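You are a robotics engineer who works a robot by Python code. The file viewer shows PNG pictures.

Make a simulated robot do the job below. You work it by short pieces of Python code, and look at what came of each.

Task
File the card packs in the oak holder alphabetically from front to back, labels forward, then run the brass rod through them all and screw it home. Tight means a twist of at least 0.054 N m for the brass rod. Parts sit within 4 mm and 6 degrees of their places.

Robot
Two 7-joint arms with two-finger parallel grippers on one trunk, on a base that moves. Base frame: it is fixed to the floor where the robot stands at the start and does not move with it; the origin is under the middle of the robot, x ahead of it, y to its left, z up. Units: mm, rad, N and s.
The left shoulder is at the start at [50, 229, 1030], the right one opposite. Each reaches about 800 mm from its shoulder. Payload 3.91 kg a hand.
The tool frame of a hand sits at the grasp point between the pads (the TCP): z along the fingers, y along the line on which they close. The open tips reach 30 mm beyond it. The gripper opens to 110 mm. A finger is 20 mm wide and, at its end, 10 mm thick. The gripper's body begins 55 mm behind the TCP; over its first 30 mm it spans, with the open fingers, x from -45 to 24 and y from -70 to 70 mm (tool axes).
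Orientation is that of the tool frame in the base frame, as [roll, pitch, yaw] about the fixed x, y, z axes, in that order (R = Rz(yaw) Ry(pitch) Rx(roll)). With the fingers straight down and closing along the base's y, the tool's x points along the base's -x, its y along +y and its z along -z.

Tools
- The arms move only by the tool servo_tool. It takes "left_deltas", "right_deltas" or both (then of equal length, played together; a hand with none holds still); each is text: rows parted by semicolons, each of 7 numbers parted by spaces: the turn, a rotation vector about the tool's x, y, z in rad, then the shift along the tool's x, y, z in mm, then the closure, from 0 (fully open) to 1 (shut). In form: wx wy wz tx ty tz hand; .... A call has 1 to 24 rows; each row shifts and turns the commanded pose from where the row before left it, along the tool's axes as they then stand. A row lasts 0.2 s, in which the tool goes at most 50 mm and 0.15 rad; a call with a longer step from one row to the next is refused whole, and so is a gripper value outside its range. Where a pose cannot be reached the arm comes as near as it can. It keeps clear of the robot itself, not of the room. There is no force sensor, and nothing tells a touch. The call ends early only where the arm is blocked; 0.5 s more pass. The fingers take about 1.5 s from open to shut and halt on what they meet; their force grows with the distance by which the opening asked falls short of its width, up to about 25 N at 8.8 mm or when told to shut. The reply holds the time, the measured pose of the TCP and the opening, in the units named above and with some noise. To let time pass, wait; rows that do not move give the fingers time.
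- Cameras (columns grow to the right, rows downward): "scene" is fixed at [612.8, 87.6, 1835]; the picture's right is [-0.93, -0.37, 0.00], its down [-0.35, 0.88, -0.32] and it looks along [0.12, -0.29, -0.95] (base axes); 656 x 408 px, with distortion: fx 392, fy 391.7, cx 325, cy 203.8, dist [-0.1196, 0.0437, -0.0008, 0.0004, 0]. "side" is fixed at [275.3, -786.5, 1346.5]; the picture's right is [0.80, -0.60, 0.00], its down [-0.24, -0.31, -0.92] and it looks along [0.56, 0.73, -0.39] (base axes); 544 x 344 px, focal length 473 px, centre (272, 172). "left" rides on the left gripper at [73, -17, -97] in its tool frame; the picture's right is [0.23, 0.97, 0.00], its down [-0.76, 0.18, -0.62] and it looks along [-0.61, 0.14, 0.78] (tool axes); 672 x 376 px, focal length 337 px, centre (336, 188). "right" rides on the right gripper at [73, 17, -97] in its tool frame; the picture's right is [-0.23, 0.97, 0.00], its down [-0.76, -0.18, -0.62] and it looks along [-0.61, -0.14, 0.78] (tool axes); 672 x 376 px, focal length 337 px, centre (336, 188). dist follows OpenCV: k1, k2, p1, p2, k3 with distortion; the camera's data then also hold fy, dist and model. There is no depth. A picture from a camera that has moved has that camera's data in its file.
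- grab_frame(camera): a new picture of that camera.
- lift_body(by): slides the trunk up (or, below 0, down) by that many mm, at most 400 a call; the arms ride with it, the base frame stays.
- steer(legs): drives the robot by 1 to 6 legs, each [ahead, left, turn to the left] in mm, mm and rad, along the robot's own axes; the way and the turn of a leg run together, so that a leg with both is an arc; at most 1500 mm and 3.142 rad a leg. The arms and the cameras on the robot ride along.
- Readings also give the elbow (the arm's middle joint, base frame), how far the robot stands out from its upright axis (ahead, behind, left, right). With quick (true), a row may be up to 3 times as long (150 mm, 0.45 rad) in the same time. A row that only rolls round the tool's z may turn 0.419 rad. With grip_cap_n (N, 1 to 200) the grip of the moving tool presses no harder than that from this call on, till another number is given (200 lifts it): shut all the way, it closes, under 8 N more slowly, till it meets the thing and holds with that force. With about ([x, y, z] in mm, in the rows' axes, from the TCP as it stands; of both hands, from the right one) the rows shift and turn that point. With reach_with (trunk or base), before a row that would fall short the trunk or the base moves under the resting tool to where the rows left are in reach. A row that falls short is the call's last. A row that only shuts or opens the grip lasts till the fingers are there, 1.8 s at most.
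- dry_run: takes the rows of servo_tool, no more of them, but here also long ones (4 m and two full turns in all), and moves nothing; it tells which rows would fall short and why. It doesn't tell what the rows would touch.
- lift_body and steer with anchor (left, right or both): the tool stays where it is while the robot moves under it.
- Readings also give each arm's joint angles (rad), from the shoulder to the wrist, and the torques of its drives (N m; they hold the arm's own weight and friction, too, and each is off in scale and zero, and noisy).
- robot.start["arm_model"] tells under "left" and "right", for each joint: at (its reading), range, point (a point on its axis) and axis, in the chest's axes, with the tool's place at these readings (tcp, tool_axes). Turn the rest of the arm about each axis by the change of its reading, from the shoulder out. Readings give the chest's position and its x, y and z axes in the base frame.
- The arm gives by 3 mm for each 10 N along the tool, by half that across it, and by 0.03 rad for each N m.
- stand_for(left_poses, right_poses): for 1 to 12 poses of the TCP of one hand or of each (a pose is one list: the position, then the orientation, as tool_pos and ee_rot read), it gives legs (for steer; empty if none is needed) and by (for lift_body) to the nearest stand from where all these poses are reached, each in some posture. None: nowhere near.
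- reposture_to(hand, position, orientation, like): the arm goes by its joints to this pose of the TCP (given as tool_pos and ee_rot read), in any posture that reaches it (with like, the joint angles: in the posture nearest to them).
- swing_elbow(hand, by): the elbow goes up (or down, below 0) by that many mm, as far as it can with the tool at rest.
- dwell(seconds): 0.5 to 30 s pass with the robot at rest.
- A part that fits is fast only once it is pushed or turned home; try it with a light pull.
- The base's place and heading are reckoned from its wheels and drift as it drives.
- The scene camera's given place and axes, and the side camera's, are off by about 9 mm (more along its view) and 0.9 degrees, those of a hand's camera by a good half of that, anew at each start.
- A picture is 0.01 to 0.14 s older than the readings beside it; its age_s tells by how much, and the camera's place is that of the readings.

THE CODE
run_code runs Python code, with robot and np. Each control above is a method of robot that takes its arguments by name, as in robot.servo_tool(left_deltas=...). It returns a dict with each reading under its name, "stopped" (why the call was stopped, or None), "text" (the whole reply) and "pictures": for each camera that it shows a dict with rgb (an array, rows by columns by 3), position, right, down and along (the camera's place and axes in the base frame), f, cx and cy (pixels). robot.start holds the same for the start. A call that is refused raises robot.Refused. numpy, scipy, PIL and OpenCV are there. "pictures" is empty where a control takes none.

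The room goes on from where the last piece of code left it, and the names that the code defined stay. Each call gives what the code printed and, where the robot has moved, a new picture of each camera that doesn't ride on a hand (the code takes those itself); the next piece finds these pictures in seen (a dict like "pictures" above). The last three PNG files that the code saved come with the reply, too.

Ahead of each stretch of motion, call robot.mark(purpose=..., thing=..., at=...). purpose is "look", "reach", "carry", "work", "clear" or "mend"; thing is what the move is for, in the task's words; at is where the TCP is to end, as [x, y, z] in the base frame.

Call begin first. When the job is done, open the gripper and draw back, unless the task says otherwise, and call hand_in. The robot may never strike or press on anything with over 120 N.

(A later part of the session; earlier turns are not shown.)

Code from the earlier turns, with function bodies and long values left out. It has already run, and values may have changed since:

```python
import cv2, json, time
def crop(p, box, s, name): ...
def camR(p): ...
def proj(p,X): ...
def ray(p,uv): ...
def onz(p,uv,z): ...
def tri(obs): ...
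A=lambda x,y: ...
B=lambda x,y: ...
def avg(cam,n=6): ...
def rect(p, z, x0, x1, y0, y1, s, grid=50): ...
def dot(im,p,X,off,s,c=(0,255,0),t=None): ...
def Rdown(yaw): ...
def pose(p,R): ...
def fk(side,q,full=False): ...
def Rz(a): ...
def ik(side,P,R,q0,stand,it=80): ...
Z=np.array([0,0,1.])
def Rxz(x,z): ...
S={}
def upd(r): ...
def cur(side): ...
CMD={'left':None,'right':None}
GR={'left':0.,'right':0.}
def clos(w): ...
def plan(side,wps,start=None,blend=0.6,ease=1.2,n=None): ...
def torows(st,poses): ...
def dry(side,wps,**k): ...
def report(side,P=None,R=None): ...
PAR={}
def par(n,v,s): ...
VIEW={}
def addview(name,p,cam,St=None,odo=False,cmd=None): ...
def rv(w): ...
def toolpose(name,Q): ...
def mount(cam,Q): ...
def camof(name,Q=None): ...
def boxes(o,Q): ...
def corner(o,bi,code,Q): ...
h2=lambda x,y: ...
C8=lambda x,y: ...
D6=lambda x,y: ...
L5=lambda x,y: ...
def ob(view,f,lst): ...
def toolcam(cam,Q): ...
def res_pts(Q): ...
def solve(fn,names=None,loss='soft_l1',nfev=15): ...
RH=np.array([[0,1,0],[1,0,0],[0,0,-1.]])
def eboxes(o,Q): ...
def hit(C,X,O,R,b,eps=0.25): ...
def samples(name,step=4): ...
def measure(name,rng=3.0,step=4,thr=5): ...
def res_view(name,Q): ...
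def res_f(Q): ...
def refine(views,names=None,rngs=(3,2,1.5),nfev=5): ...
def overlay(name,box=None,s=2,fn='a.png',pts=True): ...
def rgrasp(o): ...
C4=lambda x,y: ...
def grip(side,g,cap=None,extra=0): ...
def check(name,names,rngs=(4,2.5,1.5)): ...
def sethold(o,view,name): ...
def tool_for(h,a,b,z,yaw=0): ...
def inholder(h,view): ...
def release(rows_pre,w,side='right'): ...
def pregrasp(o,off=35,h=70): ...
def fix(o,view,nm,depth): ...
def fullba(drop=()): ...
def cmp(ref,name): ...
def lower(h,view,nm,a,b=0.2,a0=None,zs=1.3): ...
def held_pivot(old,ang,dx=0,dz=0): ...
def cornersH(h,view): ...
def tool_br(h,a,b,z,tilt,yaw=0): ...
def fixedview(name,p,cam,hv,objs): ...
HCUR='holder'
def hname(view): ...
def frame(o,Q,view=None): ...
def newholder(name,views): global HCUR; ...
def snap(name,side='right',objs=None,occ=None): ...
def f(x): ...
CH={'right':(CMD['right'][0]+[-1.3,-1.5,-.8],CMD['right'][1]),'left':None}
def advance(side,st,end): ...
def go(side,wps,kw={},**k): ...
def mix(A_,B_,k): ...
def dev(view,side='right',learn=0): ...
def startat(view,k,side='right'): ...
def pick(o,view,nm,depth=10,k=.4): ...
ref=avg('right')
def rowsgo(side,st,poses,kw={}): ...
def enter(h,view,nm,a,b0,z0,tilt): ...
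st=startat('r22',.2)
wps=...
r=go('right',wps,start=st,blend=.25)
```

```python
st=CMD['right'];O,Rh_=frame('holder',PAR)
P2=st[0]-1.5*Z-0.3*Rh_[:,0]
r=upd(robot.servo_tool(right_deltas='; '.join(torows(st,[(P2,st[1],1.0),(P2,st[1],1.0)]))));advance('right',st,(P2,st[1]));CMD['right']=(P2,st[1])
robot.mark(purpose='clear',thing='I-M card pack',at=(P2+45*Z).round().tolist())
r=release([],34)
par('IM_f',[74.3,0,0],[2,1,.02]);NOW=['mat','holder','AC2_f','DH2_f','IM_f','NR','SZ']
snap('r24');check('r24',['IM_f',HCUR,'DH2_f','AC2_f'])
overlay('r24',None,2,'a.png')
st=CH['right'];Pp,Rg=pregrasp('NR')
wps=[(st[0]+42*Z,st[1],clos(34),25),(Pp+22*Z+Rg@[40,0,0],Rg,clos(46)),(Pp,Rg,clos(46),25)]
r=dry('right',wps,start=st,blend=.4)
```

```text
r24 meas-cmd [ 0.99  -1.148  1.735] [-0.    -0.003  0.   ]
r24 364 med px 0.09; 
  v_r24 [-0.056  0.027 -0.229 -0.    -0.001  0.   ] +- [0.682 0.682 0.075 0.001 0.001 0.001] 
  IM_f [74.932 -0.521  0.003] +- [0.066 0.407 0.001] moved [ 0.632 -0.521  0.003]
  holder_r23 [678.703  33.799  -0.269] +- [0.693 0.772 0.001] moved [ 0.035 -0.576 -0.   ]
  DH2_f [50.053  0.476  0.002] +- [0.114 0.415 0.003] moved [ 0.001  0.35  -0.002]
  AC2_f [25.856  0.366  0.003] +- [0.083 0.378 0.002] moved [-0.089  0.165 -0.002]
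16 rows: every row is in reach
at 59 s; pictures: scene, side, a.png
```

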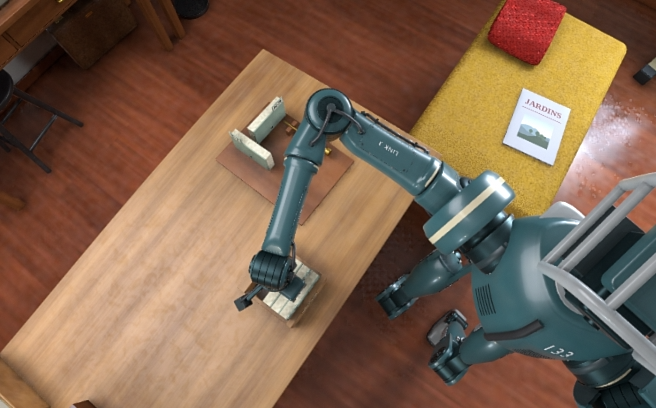

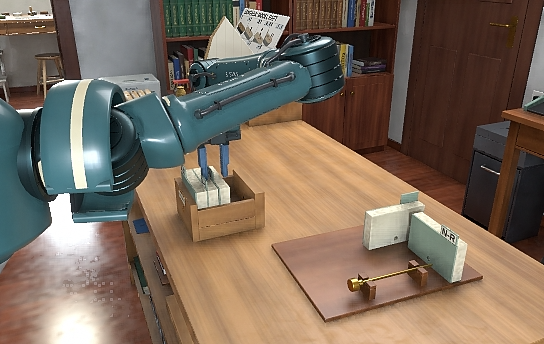

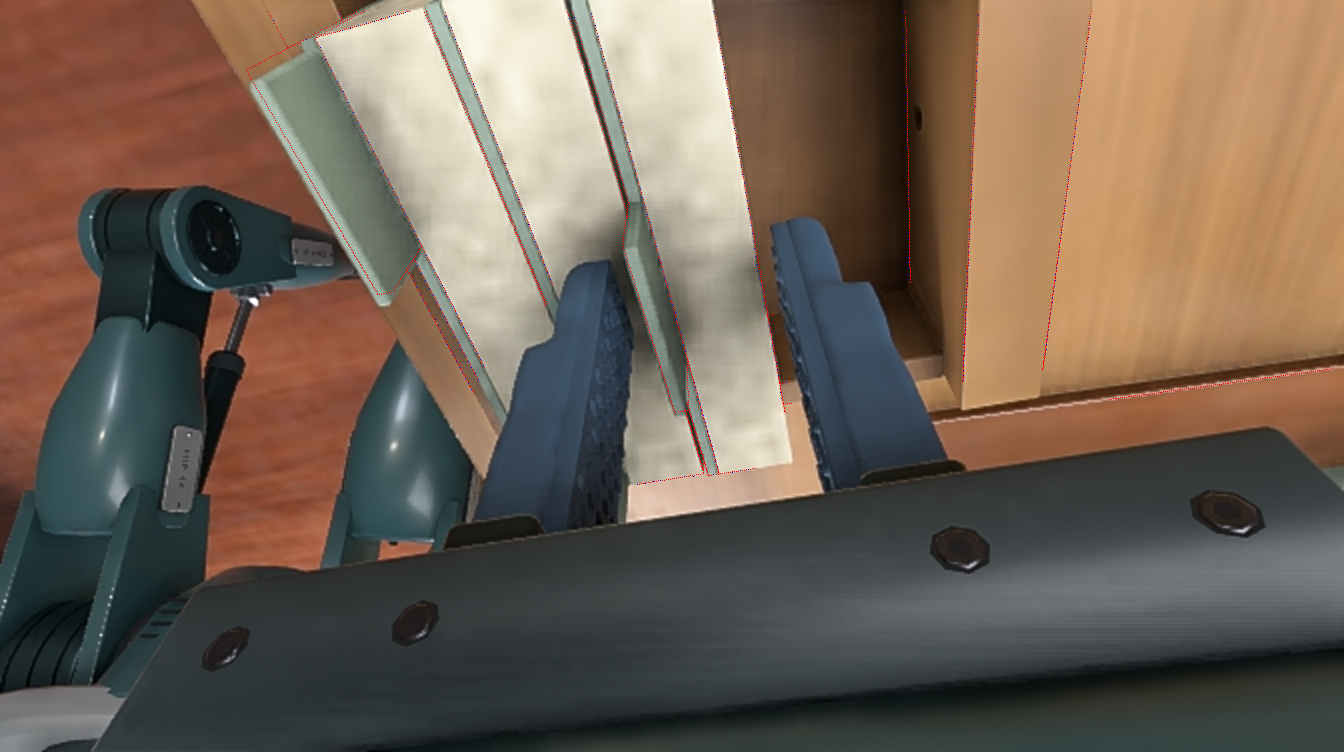

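```python
robot.mark(purpose='reach',thing='N-R card pack',at=(rgrasp('NR')[0]+95*Z).round().tolist())
r=go('right',wps,start=st,blend=.4)
snap('r25');check('r25',['NR','SZ']);dev('r25',learn=.2)
overlay('r25',None,2,'a.png')
```

```text
t=62.8 right pos [ 979.3 -359.2  971.6] w 45.4 q [-0.569  1.299  1.145  1.072 -2.072  1.923 -1.037] elbow [700.1, -405.8, 1068.2] | err [-3.332  0.774  1.084] rot [-0.006 -0.001 -0.001]
r25 meas-cmd [-2.979  0.23   1.578] [-0.005 -0.001 -0.   ]
r25 338 med px 0.06; 
  v_r25 [ 0.987 -0.23  -0.701 -0.    -0.     0.001] +- [0.146 0.22  0.146 0.001 0.001 0.001] 
  NR [ 971.67  -393.38    -0.308] +- [0.124 0.174 0.001] moved [-0.397 -0.039 -0.001]
  SZ [ 974.124 -294.816   -1.853] +- [0.174 0.187 0.002] moved [-0.17  -0.074 -0.   ]
 actual-chain [-1.992  0.     0.877] [-0.005 -0.002  0.   ]
at 63 s; pictures: scene, side, a.png
```

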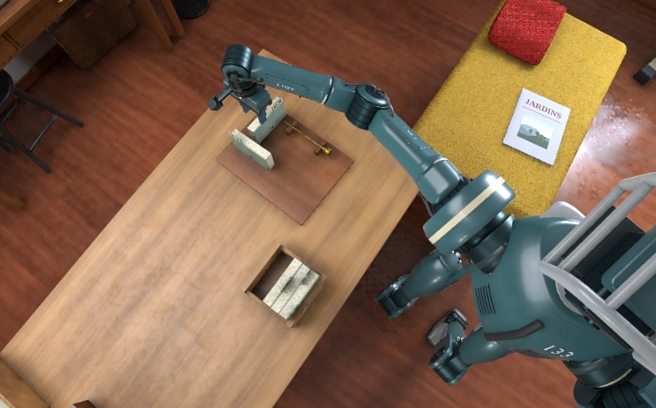

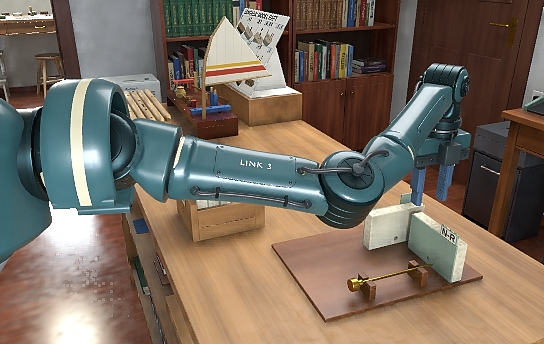

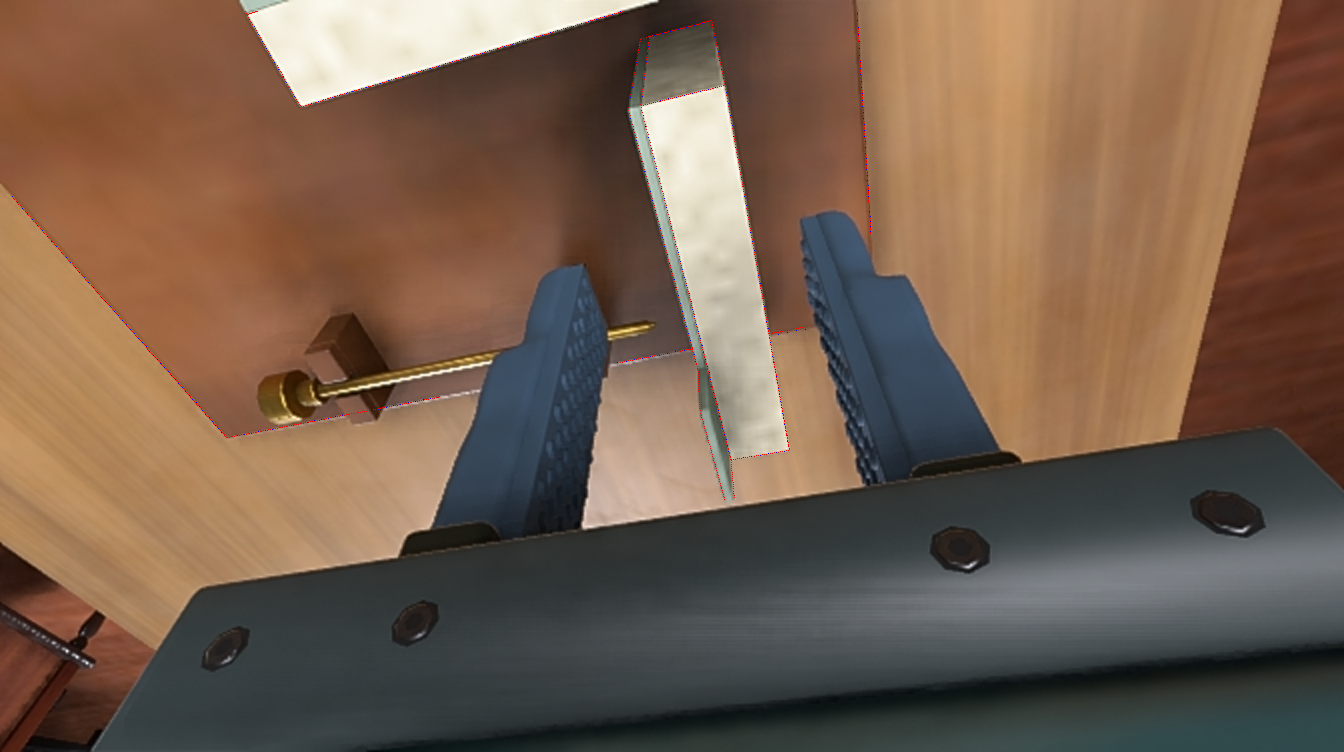

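```python
ok=pick('NR','r25','r26',depth=11)
assert ok and 21<S['right_width']<25
ref=avg('right')
st=CH['right']
wps=[(st[0]+40*Z,st[1],None,25),(st[0]+112*Z,st[1],None,36),(*tool_br('NR_h',125,-110,100,.07),None,40),(*tool_br('NR_h',113,-60,80,.1),None,36),(*tool_br('NR_h',112,-57.5,33,.1),None,18)]
r=dry('right',wps,start=st)
assert 'every row is in reach' in r['text']
robot.mark(purpose='carry',thing='N-R card pack',at=tool_for('NR_h',98.3,0,11)[0].round().tolist())
r=go('right',wps,start=st)
NOW=['mat','holder','AC2_f','DH2_f','IM_f','NR_h','SZ'];newholder('holder_r27',[])
snap('r27');check('r27',['NR_h',HCUR]);inholder('NR_h','r27');cornersH('NR_h','r27');dev('r27',learn=.2)
overlay('r27',None,2,'a.png');cmp(ref,'r27')
```

```text
t=64.4 right pos [ 971.1 -393.6  920.1] w 45.4 q [-0.593  1.185  1.15   1.07  -2.122  1.84  -1.117] elbow [677.3, -421.7, 1040.5] | err [-0.57  -0.22   0.584] rot [-0.006 -0.001 -0.   ]
r26 meas-cmd [ 0.168 -0.637  0.427] [-0.005 -0.001  0.002]
r26 225 med px 0.09; 
  v_r26 [ 0.059  0.477 -0.398 -0.    -0.001 -0.001] +- [0.06  0.167 0.075 0.001 0.    0.   ] 
r25 338 med px 0.05; r26 227 med px 0.08; 
[ 971.7   -393.377   -0.307]
 actual-chain [-0.349 -0.223  0.334] [-0.006 -0.002  0.001]
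pack in tool [ 0.46  -0.566 94.005]
edge points on pack 105
t=65.2 right pos [ 971.3 -393.7  920.4] w 23.4 q [-0.59   1.187  1.15   1.063 -2.117  1.841 -1.121] elbow [682.5, -421.2, 1043.0] | err [-0.37  -0.32   0.884] rot [0.001 0.002 0.001]
in tool [ 0.46  -0.566 94.005] [0.003 0.004 0.001]
19 rows: every row is in reach
t=69.4 right pos [787.4   1.5 979.9] w 23.4 q [-0.81   1.817  0.829  1.874 -1.426  1.429  0.216] elbow [744.7, -314.7, 1180.1] | err [ 1.988  2.05  -0.398] rot [ 0.002 -0.    -0.003]
r27 meas-cmd [2.017 2.004 0.155] [ 0.002  0.001 -0.002]
r27 339 med px 0.08; 
  v_r27 [-0.008 -0.078  0.143  0.    -0.     0.   ] +- [0.682 0.682 0.083 0.001 0.001 0.001] 
  NR_h [ 0.461  0.235 94.153 -0.001  0.004  0.001] +- [0.2   0.586 0.289 0.008 0.002 0.001] moved [ 0.     0.235  0.147 -0.001 -0.     0.001]
  holder_r27 [678.851  35.223  -0.27 ] +- [0.687 0.704 0.001] moved [ 0.149  1.424 -0.001]
 pack in holder [113.761   5.942  39.409] [ 0.102  0.001 -0.002]
   bl [113.915  68.117  45.765]
   br [113.608 -56.234  33.053]
   tl [113.985  60.49  120.376]
   tr [113.679 -63.862 107.664]
 actual-chain [2.009 1.927 0.298] [ 0.002  0.001 -0.002]
at 69 s; pictures: scene, side, a.png, b.png
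```

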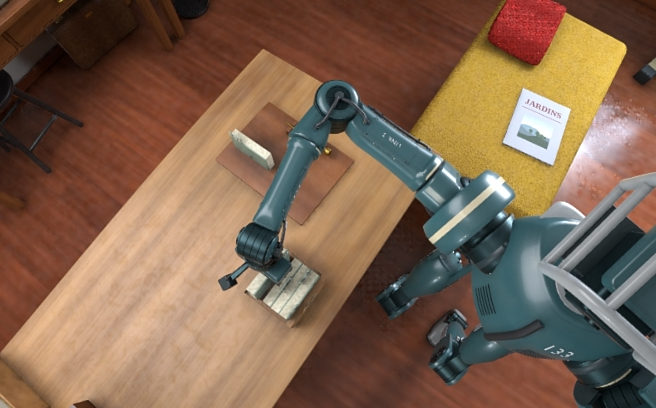

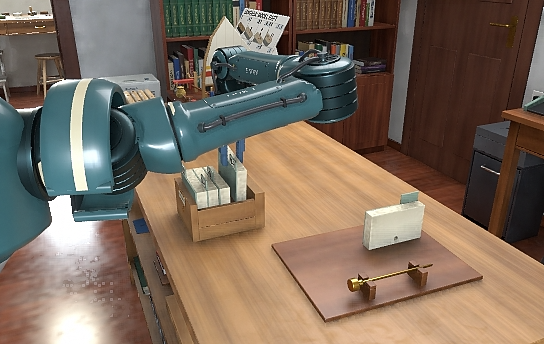

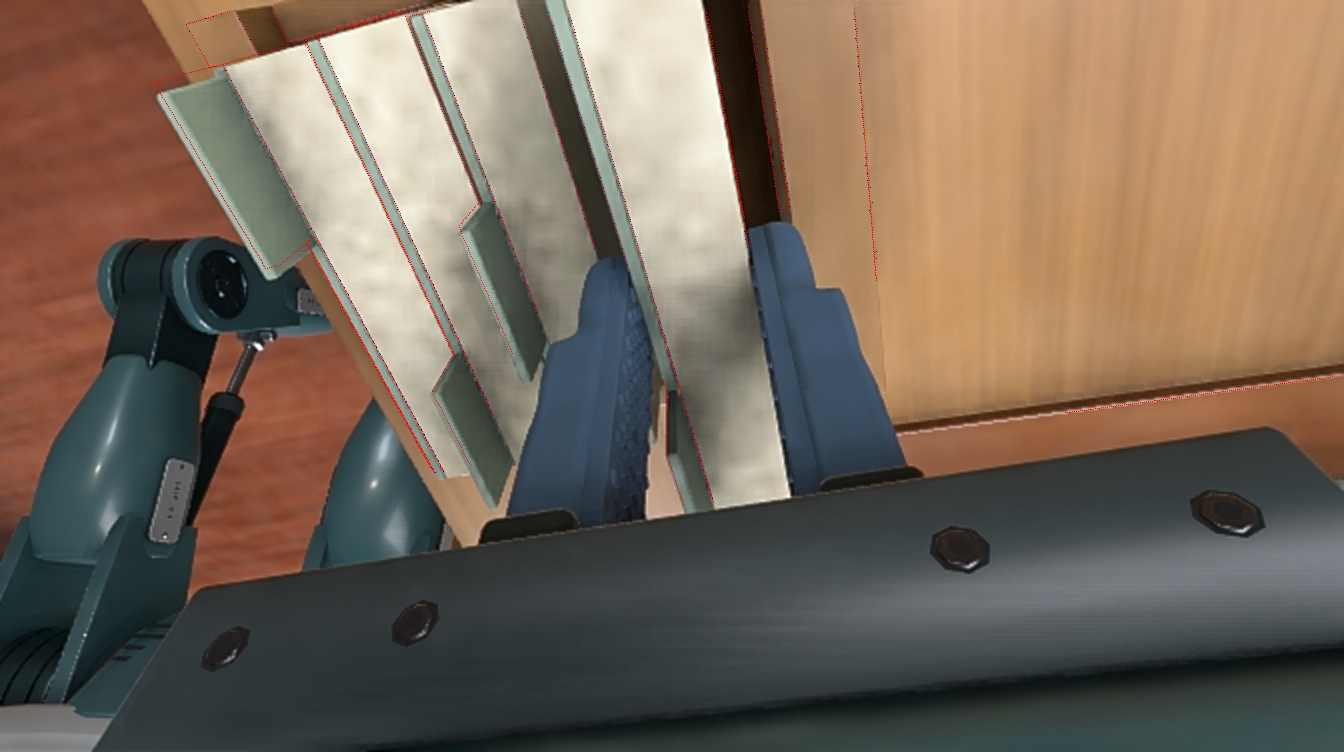

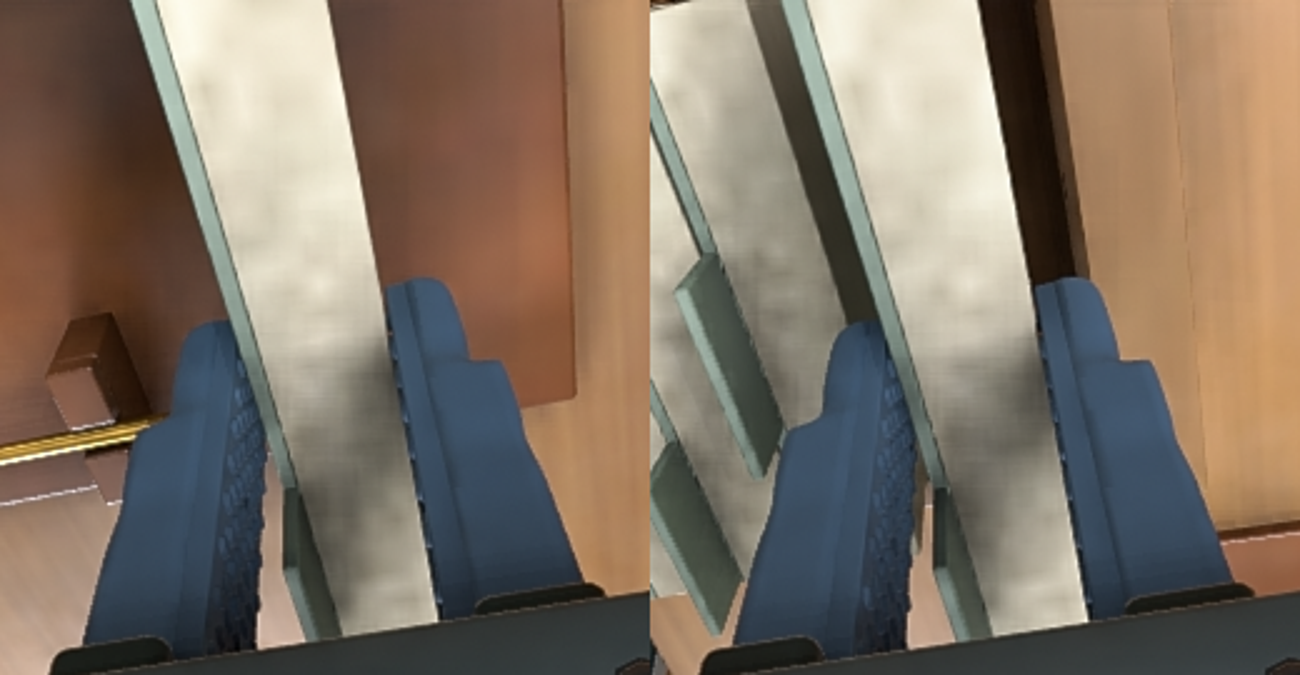

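```python
def enter(h,view,nm,a,b0,z0,tilt,k=.7):
    st=startat(view,k);bt=-66.0
    ps=[tool_br(h,a,b0+(bt-b0)*f,z0+(33-z0)*f,tilt) for f in(.4,.8,1,1)]+[tool_br(h,a,bt+.25*i,33-z,tilt) for i,z in enumerate((2,5,8,11,13))]
    rowsgo('right',st,ps);print(S['right_joint torques'])
    newholder('holder_'+nm,[]);snap(nm);check(nm,[h,HCUR]);inholder(h,nm);cornersH(h,nm);dev(nm)
def slip(p,q):
    # shift of the tab's picture between two hand pictures (px)
    g=lambda x:cv2.Canny(cv2.GaussianBlur(x['rgb'][150:250,325:360],(3,3),0),40,100)
    a,b=g(p),g(q);d=cv2.distanceTransform(255-a,cv2.DIST_L2,3);return float(np.median(d[b>0])),float(np.mean(np.minimum(d[b>0],5)))
enter('NR_h','r27','r28',110,-56.2,33,.1)
print(slip(ref,VIEW['r28']['p']))
overlay('r28',None,2,'a.png');cmp(ref,'r28')
```

```text
t=71.4 right pos [781.7  -6.2 970.7] w 23.4 q [-0.801  1.777  0.812  1.92  -1.461  1.417  0.234] elbow [743.2, -327.2, 1171.5] | err [ 0.274 -0.333  3.257] rot [ 0.011 -0.003 -0.005]
[6.42, 6.22, 4.53, -0.33, 0.21, 0.98, -0.07]
r28 meas-cmd [ 1.387 -0.352  2.959] [ 0.012 -0.004 -0.003]
r28 356 med px 0.08; 
  v_r28 [-0.009  0.039  0.631  0.    -0.     0.   ] +- [0.683 0.698 0.075 0.001 0.001 0.001] 
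  NR_h [ 0.461  0.202 94.142 -0.     0.004 -0.002] +- [0.2   0.585 0.287 0.008 0.002 0.001] moved [ 0.    -0.033 -0.011  0.     0.    -0.003]
  holder_r28 [679.01   34.515  -0.274] +- [1.036 2.876 0.001] moved [ 0.159 -0.708 -0.004]
 pack in holder [111.137  -0.472  29.967] [ 0.113 -0.001  0.004]
   bl [110.898  61.632  36.987]
   br [111.376 -62.576  22.946]
   tl [110.874  53.208 111.512]
   tr [111.352 -71.     97.471]
 actual-chain [2.488 0.79  3.751] [ 0.013 -0.003 -0.004]
(0.0, 1.1591678857803345)
at 71 s; pictures: scene, side, a.png, b.png
```

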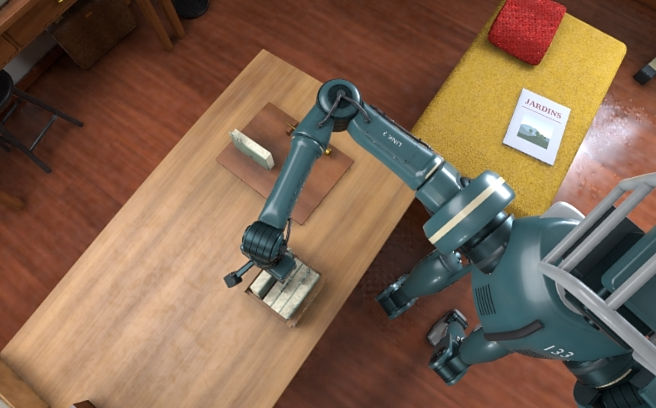

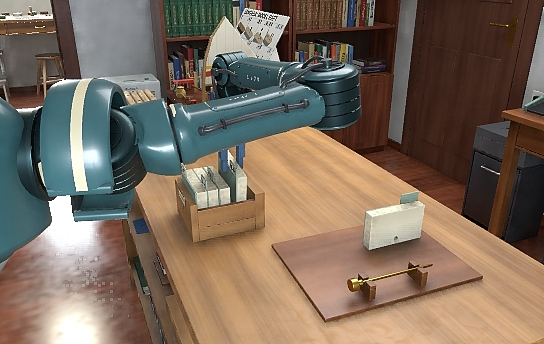

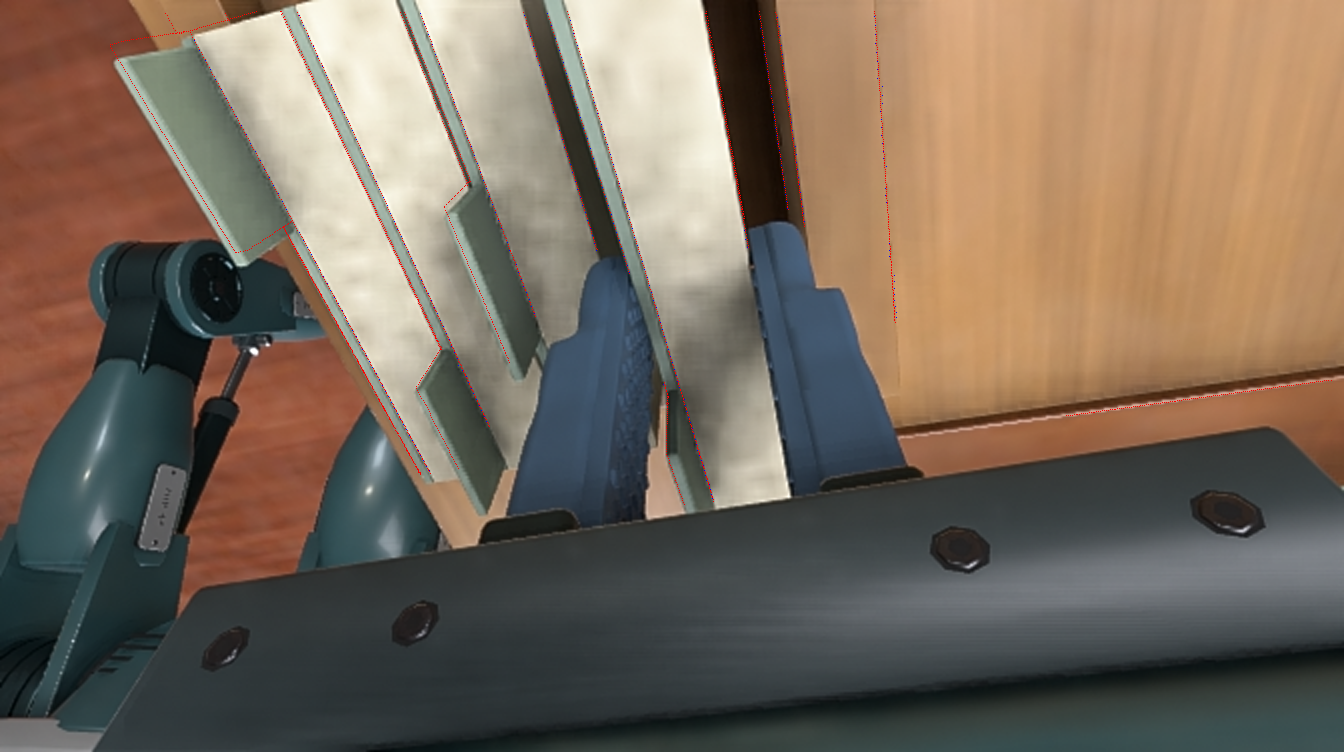

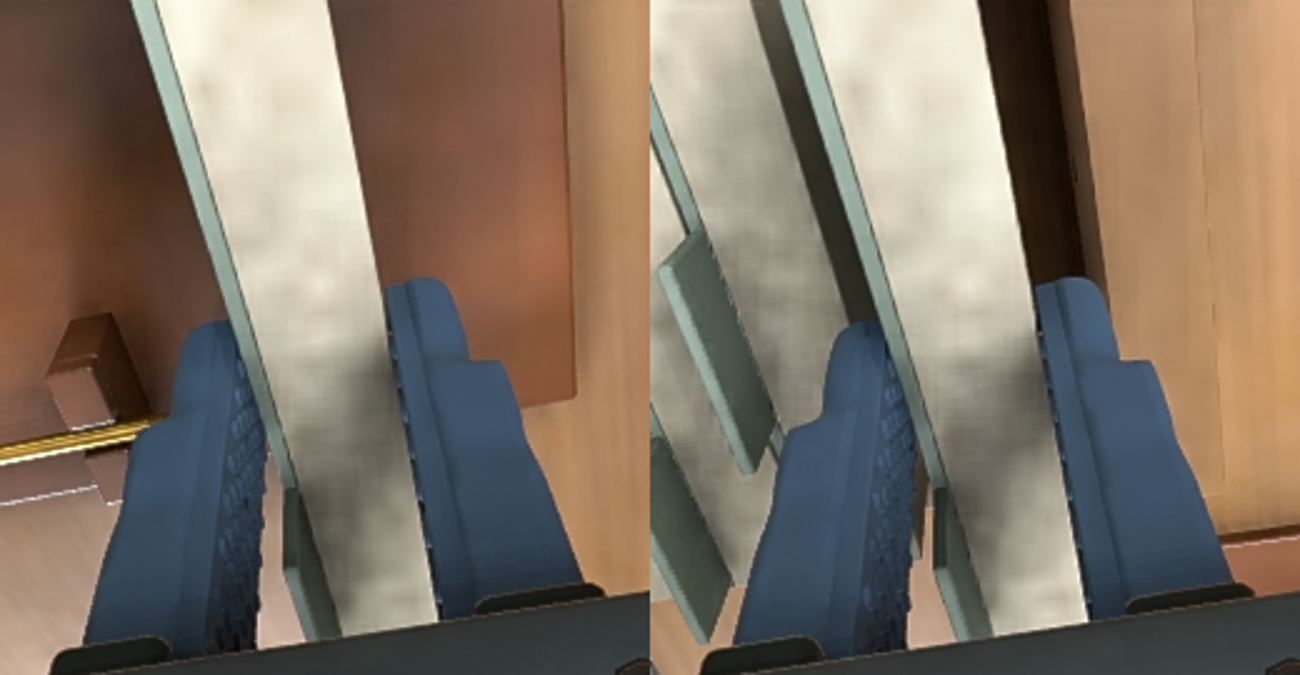

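```python
st=startat('r28',.15)
wps=[(*tool_br('NR_h',109,-63.6,19,.04),None,3),(*tool_br('NR_h',103,-62.5,14.5,0),None,5),(*tool_br('NR_h',96.6,-62.5,12.5,0),None,3)]
r=go('right',wps,start=st,blend=.25)
print(S['right_joint torques'])
par('IM2_f',[74.3,-.5,0],[2,1,.02]);NOW=['mat','holder','AC2_f','DH2_f','IM2_f','NR_h','SZ']
newholder('holder_r29',[]);snap('r29');check('r29',['NR_h',HCUR,'IM2_f']);inholder('NR_h','r29');cornersH('NR_h','r29');dev('r29')
overlay('r29',None,2,'a.png');cmp(ref,'r29')
```

```text
t=73.5 right pos [772.6   7.8 954.6] w 23.4 q [-0.857  1.927  0.756  1.855 -1.384  1.388  0.264] elbow [748.0, -284.6, 1197.1] | err [ 0.777 -0.577  0.428] rot [-0.004  0.    -0.   ]
[8.42, 5.36, 4.97, 0.27, 0.49, -0.07, 0.04]
r29 meas-cmd [ 1.494 -1.187 -0.032] [-0.003 -0.001  0.001]
r29 370 med px 0.10; 
  v_r29 [-0.011 -0.015  0.634  0.    -0.     0.   ] +- [0.682 0.682 0.049 0.001 0.001 0.001] 
  NR_h [ 0.461  0.307 94.199 -0.002  0.004 -0.002] +- [0.2   0.586 0.288 0.008 0.002 0.001] moved [ 0.     0.106  0.057 -0.001 -0.     0.001]
  holder_r29 [679.207  34.794  -0.276] +- [0.685 0.696 0.001] moved [ 0.197  0.28  -0.002]
  IM2_f [74.215 -1.664  0.002] +- [0.093 0.491 0.002] moved [-0.085 -1.164  0.002]
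 pack in holder [98.583 -1.087 13.045] [-0.003 -0.004  0.003]
   bl [98.412 61.412 12.879]
   br [ 98.755 -63.587  13.211]
   tl [98.117 61.611 87.878]
   tr [ 98.46  -63.388  88.21 ]
 actual-chain [ 1.873 -1.051  1.19 ] [-0.001 -0.002  0.   ]
at 74 s; pictures: scene, side, a.png, b.png
```

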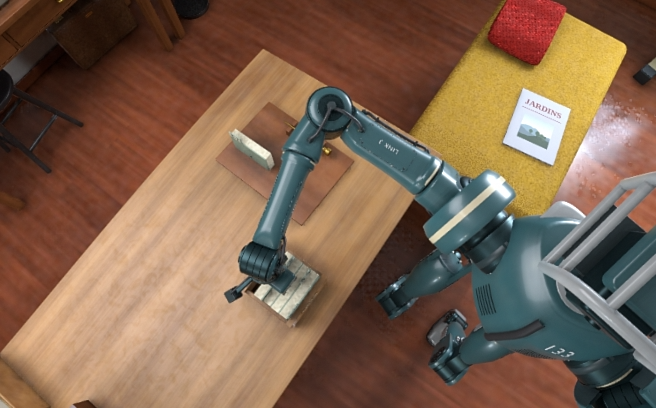

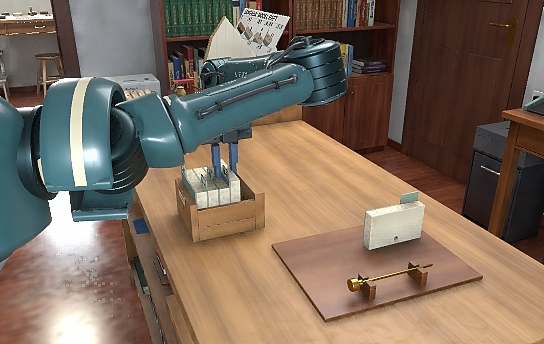

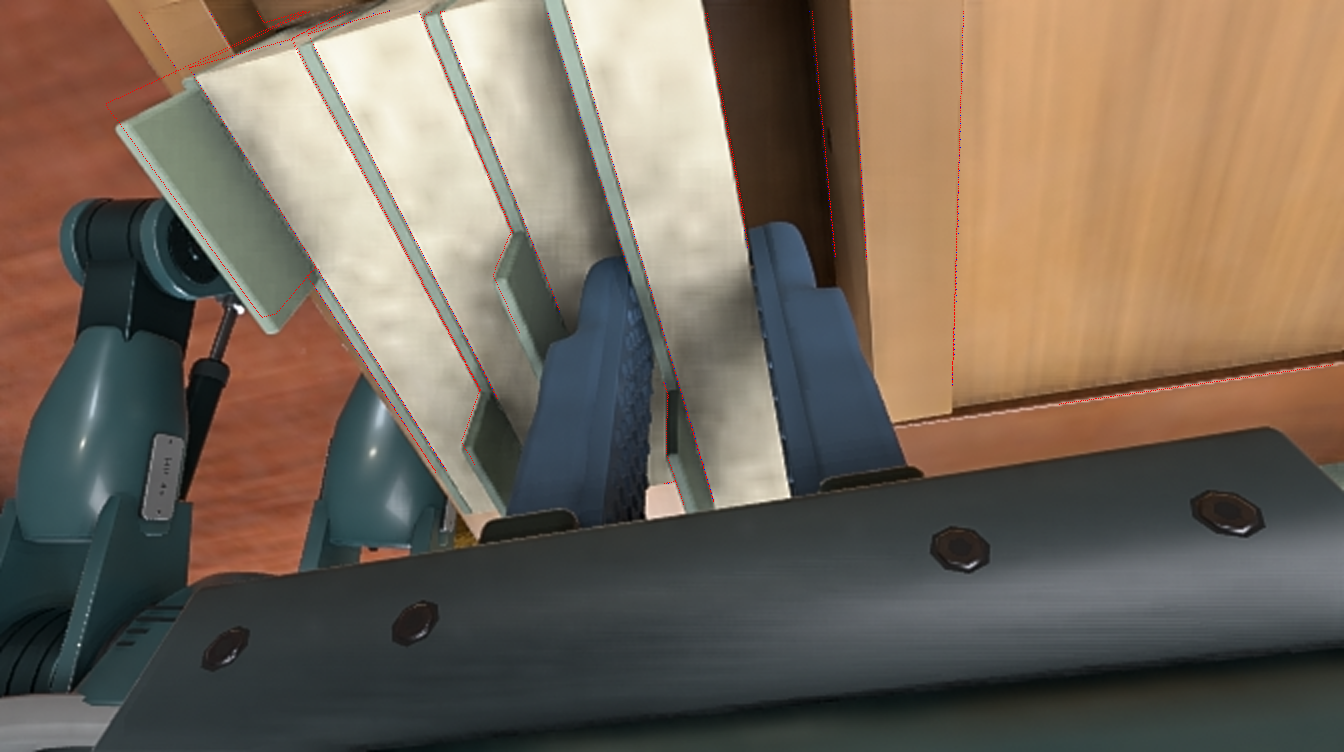

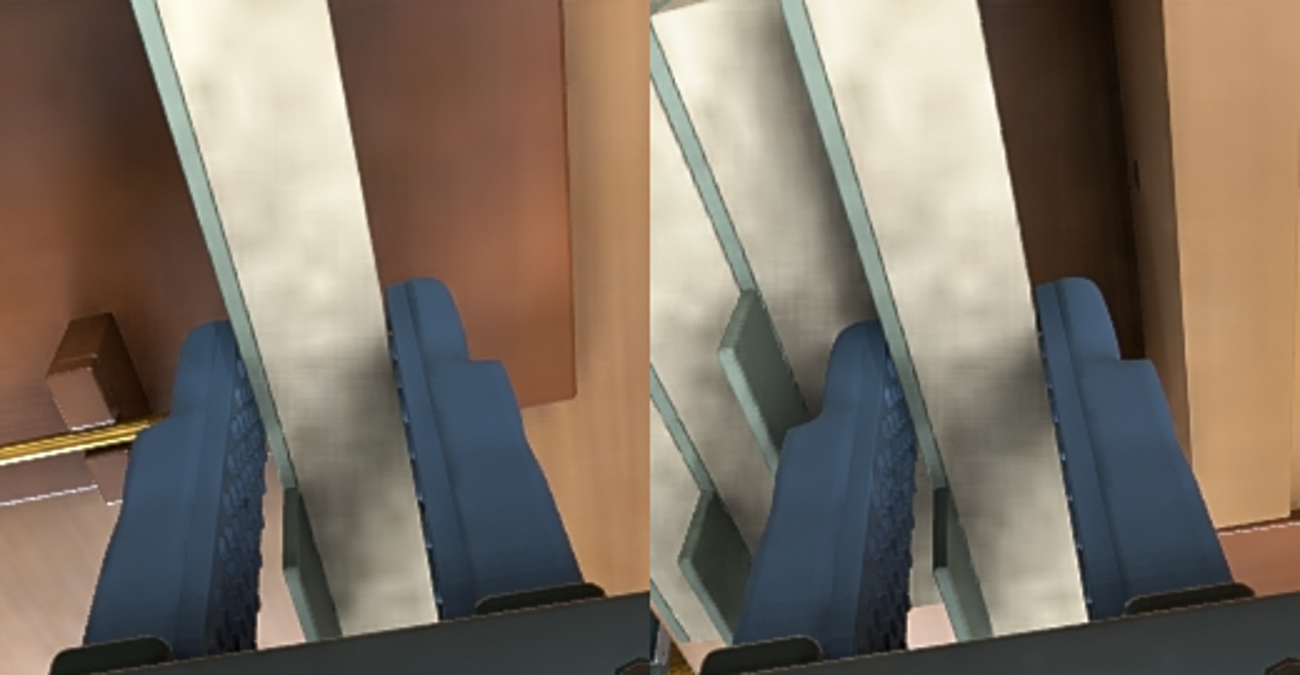

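```python
robot.mark(purpose='clear',thing='N-R card pack',at=(CMD['right'][0]+45*Z).round().tolist())
r=release([],32)
par('NR_f',[98.6,-1,0],[2,1,.02]);NOW=['mat','holder','AC2_f','DH2_f','IM2_f','NR_f','SZ']
snap('r30');check('r30',['NR_f',HCUR,'IM2_f'])
overlay('r30',None,2,'a.png')
assert abs(PAR['NR_f'][0]-98.6)<2
st=CH['right'];Pp,Rg=pregrasp('SZ',off=32)
wps=[(st[0]+42*Z,st[1],clos(32),25),(Pp+22*Z+[-20,30,0],Rg,clos(46)),(Pp,Rg,clos(46),25)]
r=dry('right',wps,start=st,blend=.4)
assert 'every row is in reach' in r['text']
robot.mark(purpose='reach',thing='S-Z card pack',at=(rgrasp('SZ')[0]+95*Z).round().tolist())
r=go('right',wps,start=st,blend=.4)
snap('r31');check('r31',['SZ']);dev('r31',learn=.2)
overlay('r31',None,2,'b.png')
```

```text
r30 meas-cmd [ 0.078 -0.914  1.103] [-0.001  0.004 -0.001]
r30 427 med px 0.09; 
  v_r30 [ 0.04  -0.047 -0.581  0.    -0.001  0.   ] +- [0.682 0.682 0.048 0.001 0.001 0.001] 
  NR_f [99.297 -0.964  0.   ] +- [0.046 0.419 0.001] moved [0.697 0.036 0.   ]
  holder_r29 [678.278  35.383  -0.276] +- [0.685 0.693 0.001] moved [-0.929  0.589  0.   ]
  IM2_f [74.222 -1.945  0.002] +- [0.084 0.193 0.002] moved [ 0.007 -0.282  0.   ]
16 rows: every row is in reach
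t=77.8 right pos [1003.7 -304.5  973.3] w 46.4 q [-0.494  1.457  0.824  0.977 -1.847  1.787  0.625] elbow [720.9, -382.7, 1106.8] | err [-1.161 -0.781  2.784] rot [-0.004  0.001 -0.005]
r31 meas-cmd [-1.045 -0.412  2.698] [-0.005  0.001 -0.004]
r31 166 med px 0.12; 
  v_r31 [-0.225 -0.704 -0.968  0.     0.     0.001] +- [0.671 0.289 0.162 0.001 0.001 0.001] 
  SZ [ 974.41  -295.234   -1.851] +- [0.675 0.262 0.001] moved [ 0.286 -0.418  0.002]
 actual-chain [-1.269 -1.116  1.729] [-0.005  0.001 -0.003]
at 78 s; pictures: scene, side, a.png, b.png
```

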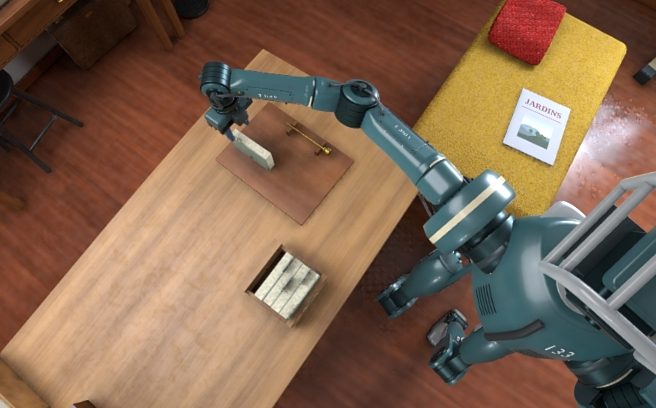

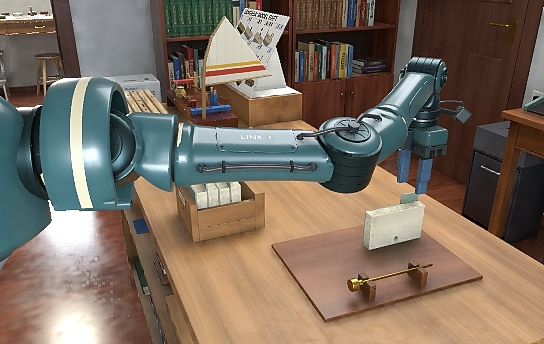

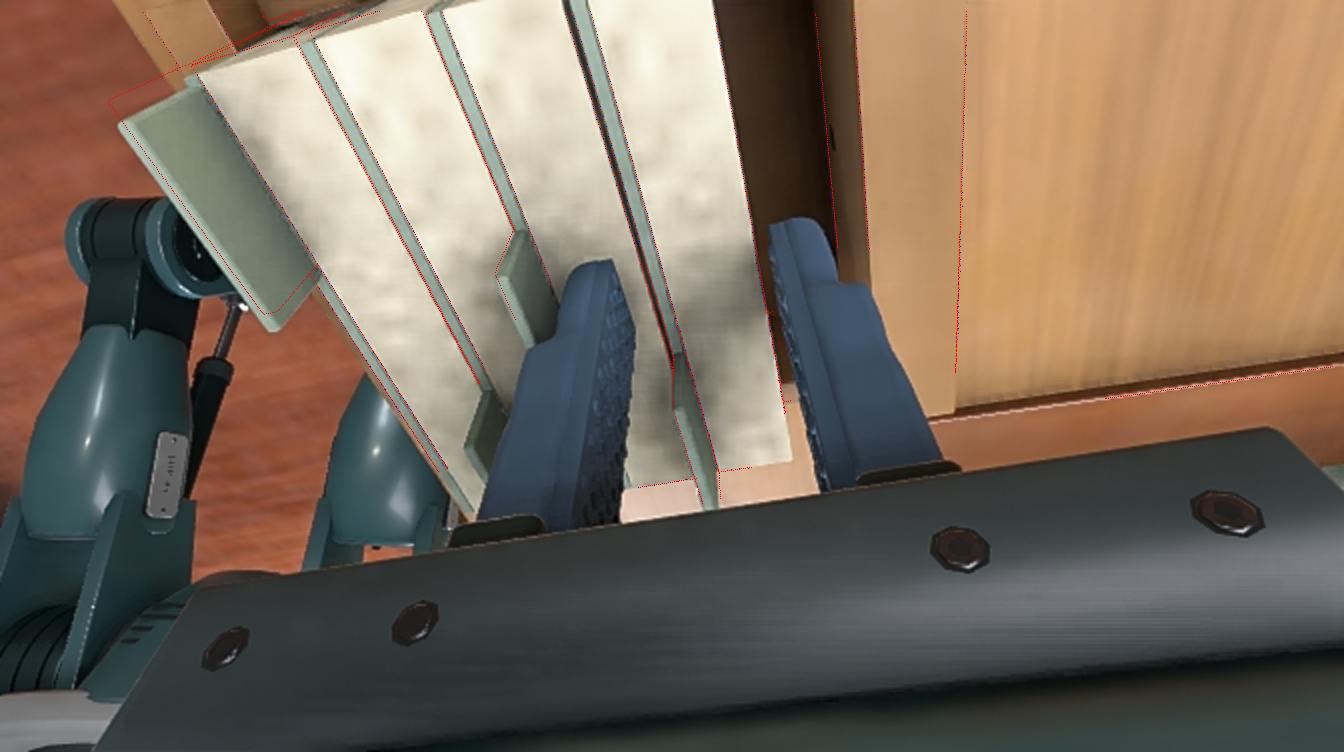

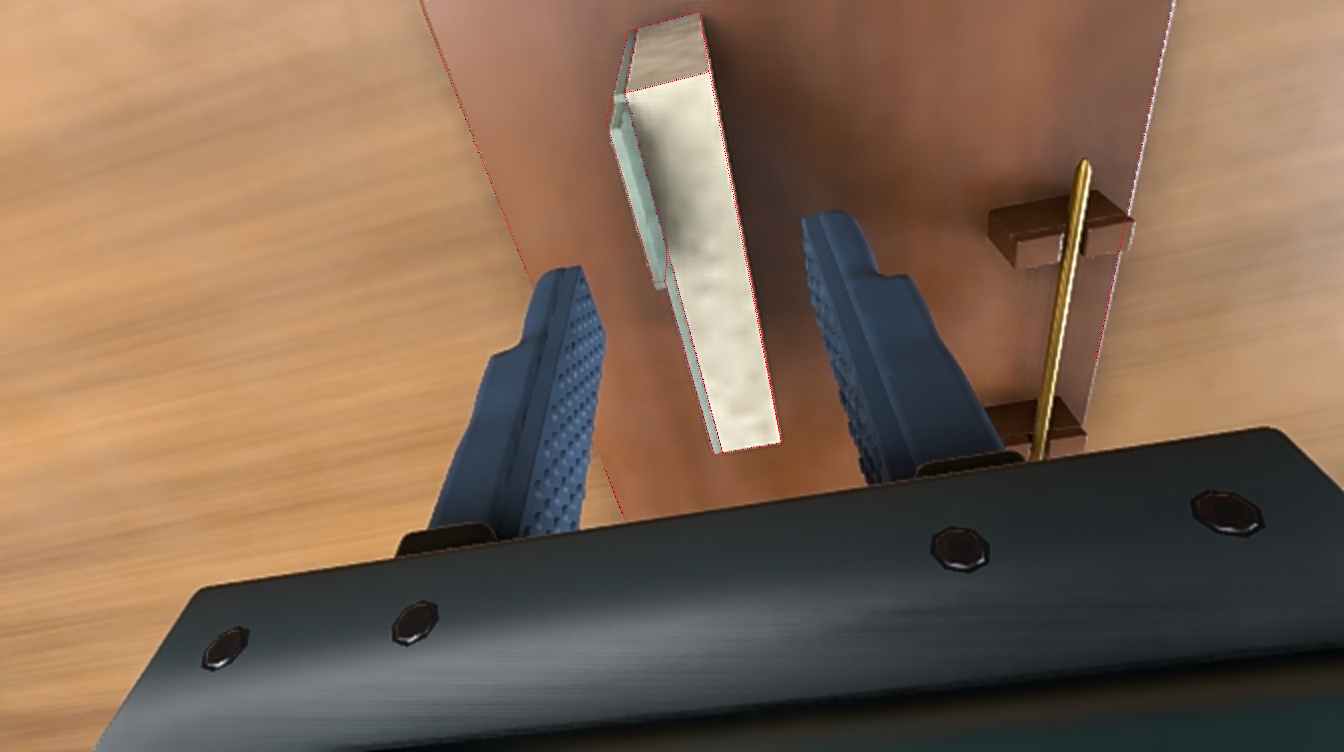

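```python
ok=pick('SZ','r31','r32',depth=11)
assert ok and 21<S['right_width']<25
ref=avg('right')
st=CH['right']
wps=[(st[0]+45*Z,st[1],None,28),(*tool_br('SZ_h',150,-85,92,.08),None,40),(*tool_br('SZ_h',134,-58,80,.1),None,30),(*tool_br('SZ_h',130,-57.5,62,.1),None,16)]
r=dry('right',wps,start=st)
assert 'every row is in reach' in r['text']
st_,ps=plan('right',wps,start=st);O,Rh_=frame('holder',PAR)
for P,R,g in ps:
    q=PAR['SZ_h'];X=P+R@q[:3];Ro=R@rv(q[3:])@RH
    print([ (Rh_.T@(X+Ro@c-O)-[0,0,PAR['hd'][7]]).round() for c in [(-12,62.5,0),(-12,-62.5,0)]])
```

```text
t=79.3 right pos [ 974.5 -295.3  919. ] w 46.4 q [-0.557  1.293  0.874  1.19  -1.902  1.754  0.716] elbow [700.3, -401.8, 1059.0] | err [ 0.09  -0.066 -0.516] rot [0.001 0.002 0.001]
r32 meas-cmd [ 0.139 -0.312 -0.371] [0.001 0.001 0.003]
r32 166 med px 0.11; 
  v_r32 [ 0.1    0.005 -0.58   0.001  0.     0.   ] +- [0.67  0.195 0.107 0.001 0.001 0.001] 
r31 163 med px 0.12; r32 165 med px 0.11; 
[ 974.396 -295.107   -1.85 ]
 actual-chain [-0.2   -0.581 -0.435] [-0.     0.002  0.002]
pack in tool [-0.109 -0.118 93.015]
edge points on pack 97
t=80.1 right pos [ 974.6 -295.2  919.4] w 23.5 q [-0.555  1.293  0.876  1.19  -1.904  1.754  0.714] elbow [700.3, -401.8, 1059.0] | err [ 0.19   0.034 -0.116] rot [0.001 0.002 0.001]
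in tool [-0.109 -0.118 93.015] [-0.001  0.002  0.002]
17 rows: every row is in reach
[array([ 438., -225.,   -9.]), array([ 313., -225.,   -9.])]
[array([ 435., -223.,   13.]), array([ 310., -223.,   13.])]
[array([ 422., -206.,   27.]), array([ 298., -217.,   27.])]
[array([ 401., -180.,   35.]), array([ 280., -208.,   33.])]
[array([ 379., -155.,   42.]), array([ 262., -198.,   39.])]
[array([ 355., -129.,   48.]), array([ 245., -189.,   45.])]
[array([ 330., -105.,   55.]), array([ 229., -178.,   51.])]
[array([305., -82.,  62.]), array([ 214., -167.,   57.])]
[array([278., -59.,  68.]), array([ 200., -156.,   62.])]
[array([251., -37.,  75.]), array([ 187., -144.,   68.])]
[array([224., -17.,  82.]), array([ 174., -131.,   74.])]
[array([196.,   3.,  88.]), array([ 162., -117.,   80.])]
[array([168.,  21.,  95.]), array([ 150., -102.,   86.])]
[array([141.,  39.,  98.]), array([140., -85.,  88.])]
[array([127.,  58.,  93.]), array([127., -66.,  81.])]
[array([120.,  66.,  81.]), array([120., -58.,  69.])]
[array([118.,  67.,  74.]), array([118., -58.,  62.])]
at 80 s; pictures: scene, side
```

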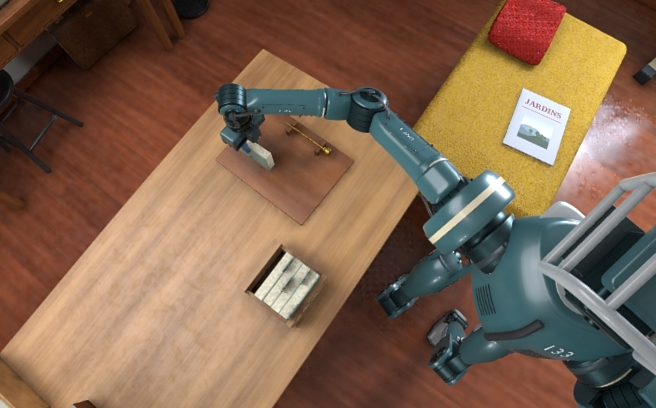

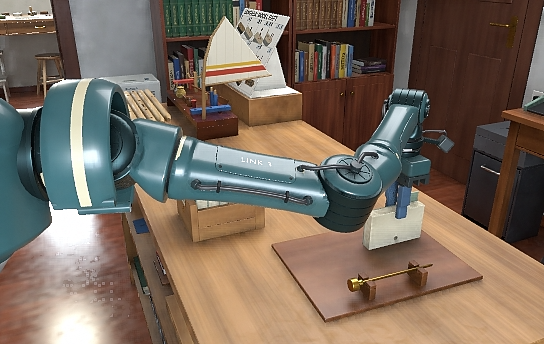

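```python
robot.mark(purpose='carry',thing='S-Z card pack',at=tool_for('SZ_h',123,0,13)[0].round().tolist())
r=go('right',wps,start=st)
NOW=['mat','holder','AC2_f','DH2_f','IM2_f','NR_f','SZ_h'];newholder('holder_r33',[])
snap('r33');check('r33',['SZ_h',HCUR,'NR_f']);inholder('SZ_h','r33');cornersH('SZ_h','r33');dev('r33',learn=.2)
overlay('r33',None,2,'a.png');cmp(ref,'r33')
```

```text
t=83.9 right pos [ 801.6   -4.9 1009.9] w 23.8 q [-0.665  1.84   0.742  1.817 -1.37   1.48   0.162] elbow [742.5, -315.3, 1192.7] | err [-0.584 -0.714  1.552] rot [-0.003 -0.002  0.   ]
r33 meas-cmd [-0.195  0.08   1.795] [-0.001 -0.002  0.001]
r33 273 med px 0.07; 
  v_r33 [-0.011 -0.003 -0.617 -0.     0.     0.   ] +- [0.682 0.682 0.211 0.001 0.001 0.001] 
  SZ_h [-0.109  0.145 93.032  0.002  0.002 -0.001] +- [0.2   0.589 0.285 0.008 0.002 0.001] moved [ 0.     0.145  0.017  0.002 -0.    -0.001]
  holder_r33 [678.483  35.434  -0.276] +- [0.693 0.705 0.001] moved [0.206 0.051 0.   ]
  NR_f [99.43  -1.     0.001] +- [0.107 1.    0.003] moved [ 0.134 -0.035  0.001]
 pack in holder [129.936   4.473  69.393] [ 0.099 -0.     0.001]
   bl [129.85   66.667  75.571]
   br [130.022 -57.721  63.216]
   tl [129.829  59.254 150.203]
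   tr [130.001 -65.134 137.849]
 actual-chain [-0.206  0.078  1.178] [-0.001 -0.002  0.001]
at 84 s; pictures: scene, side, a.png, b.png
```

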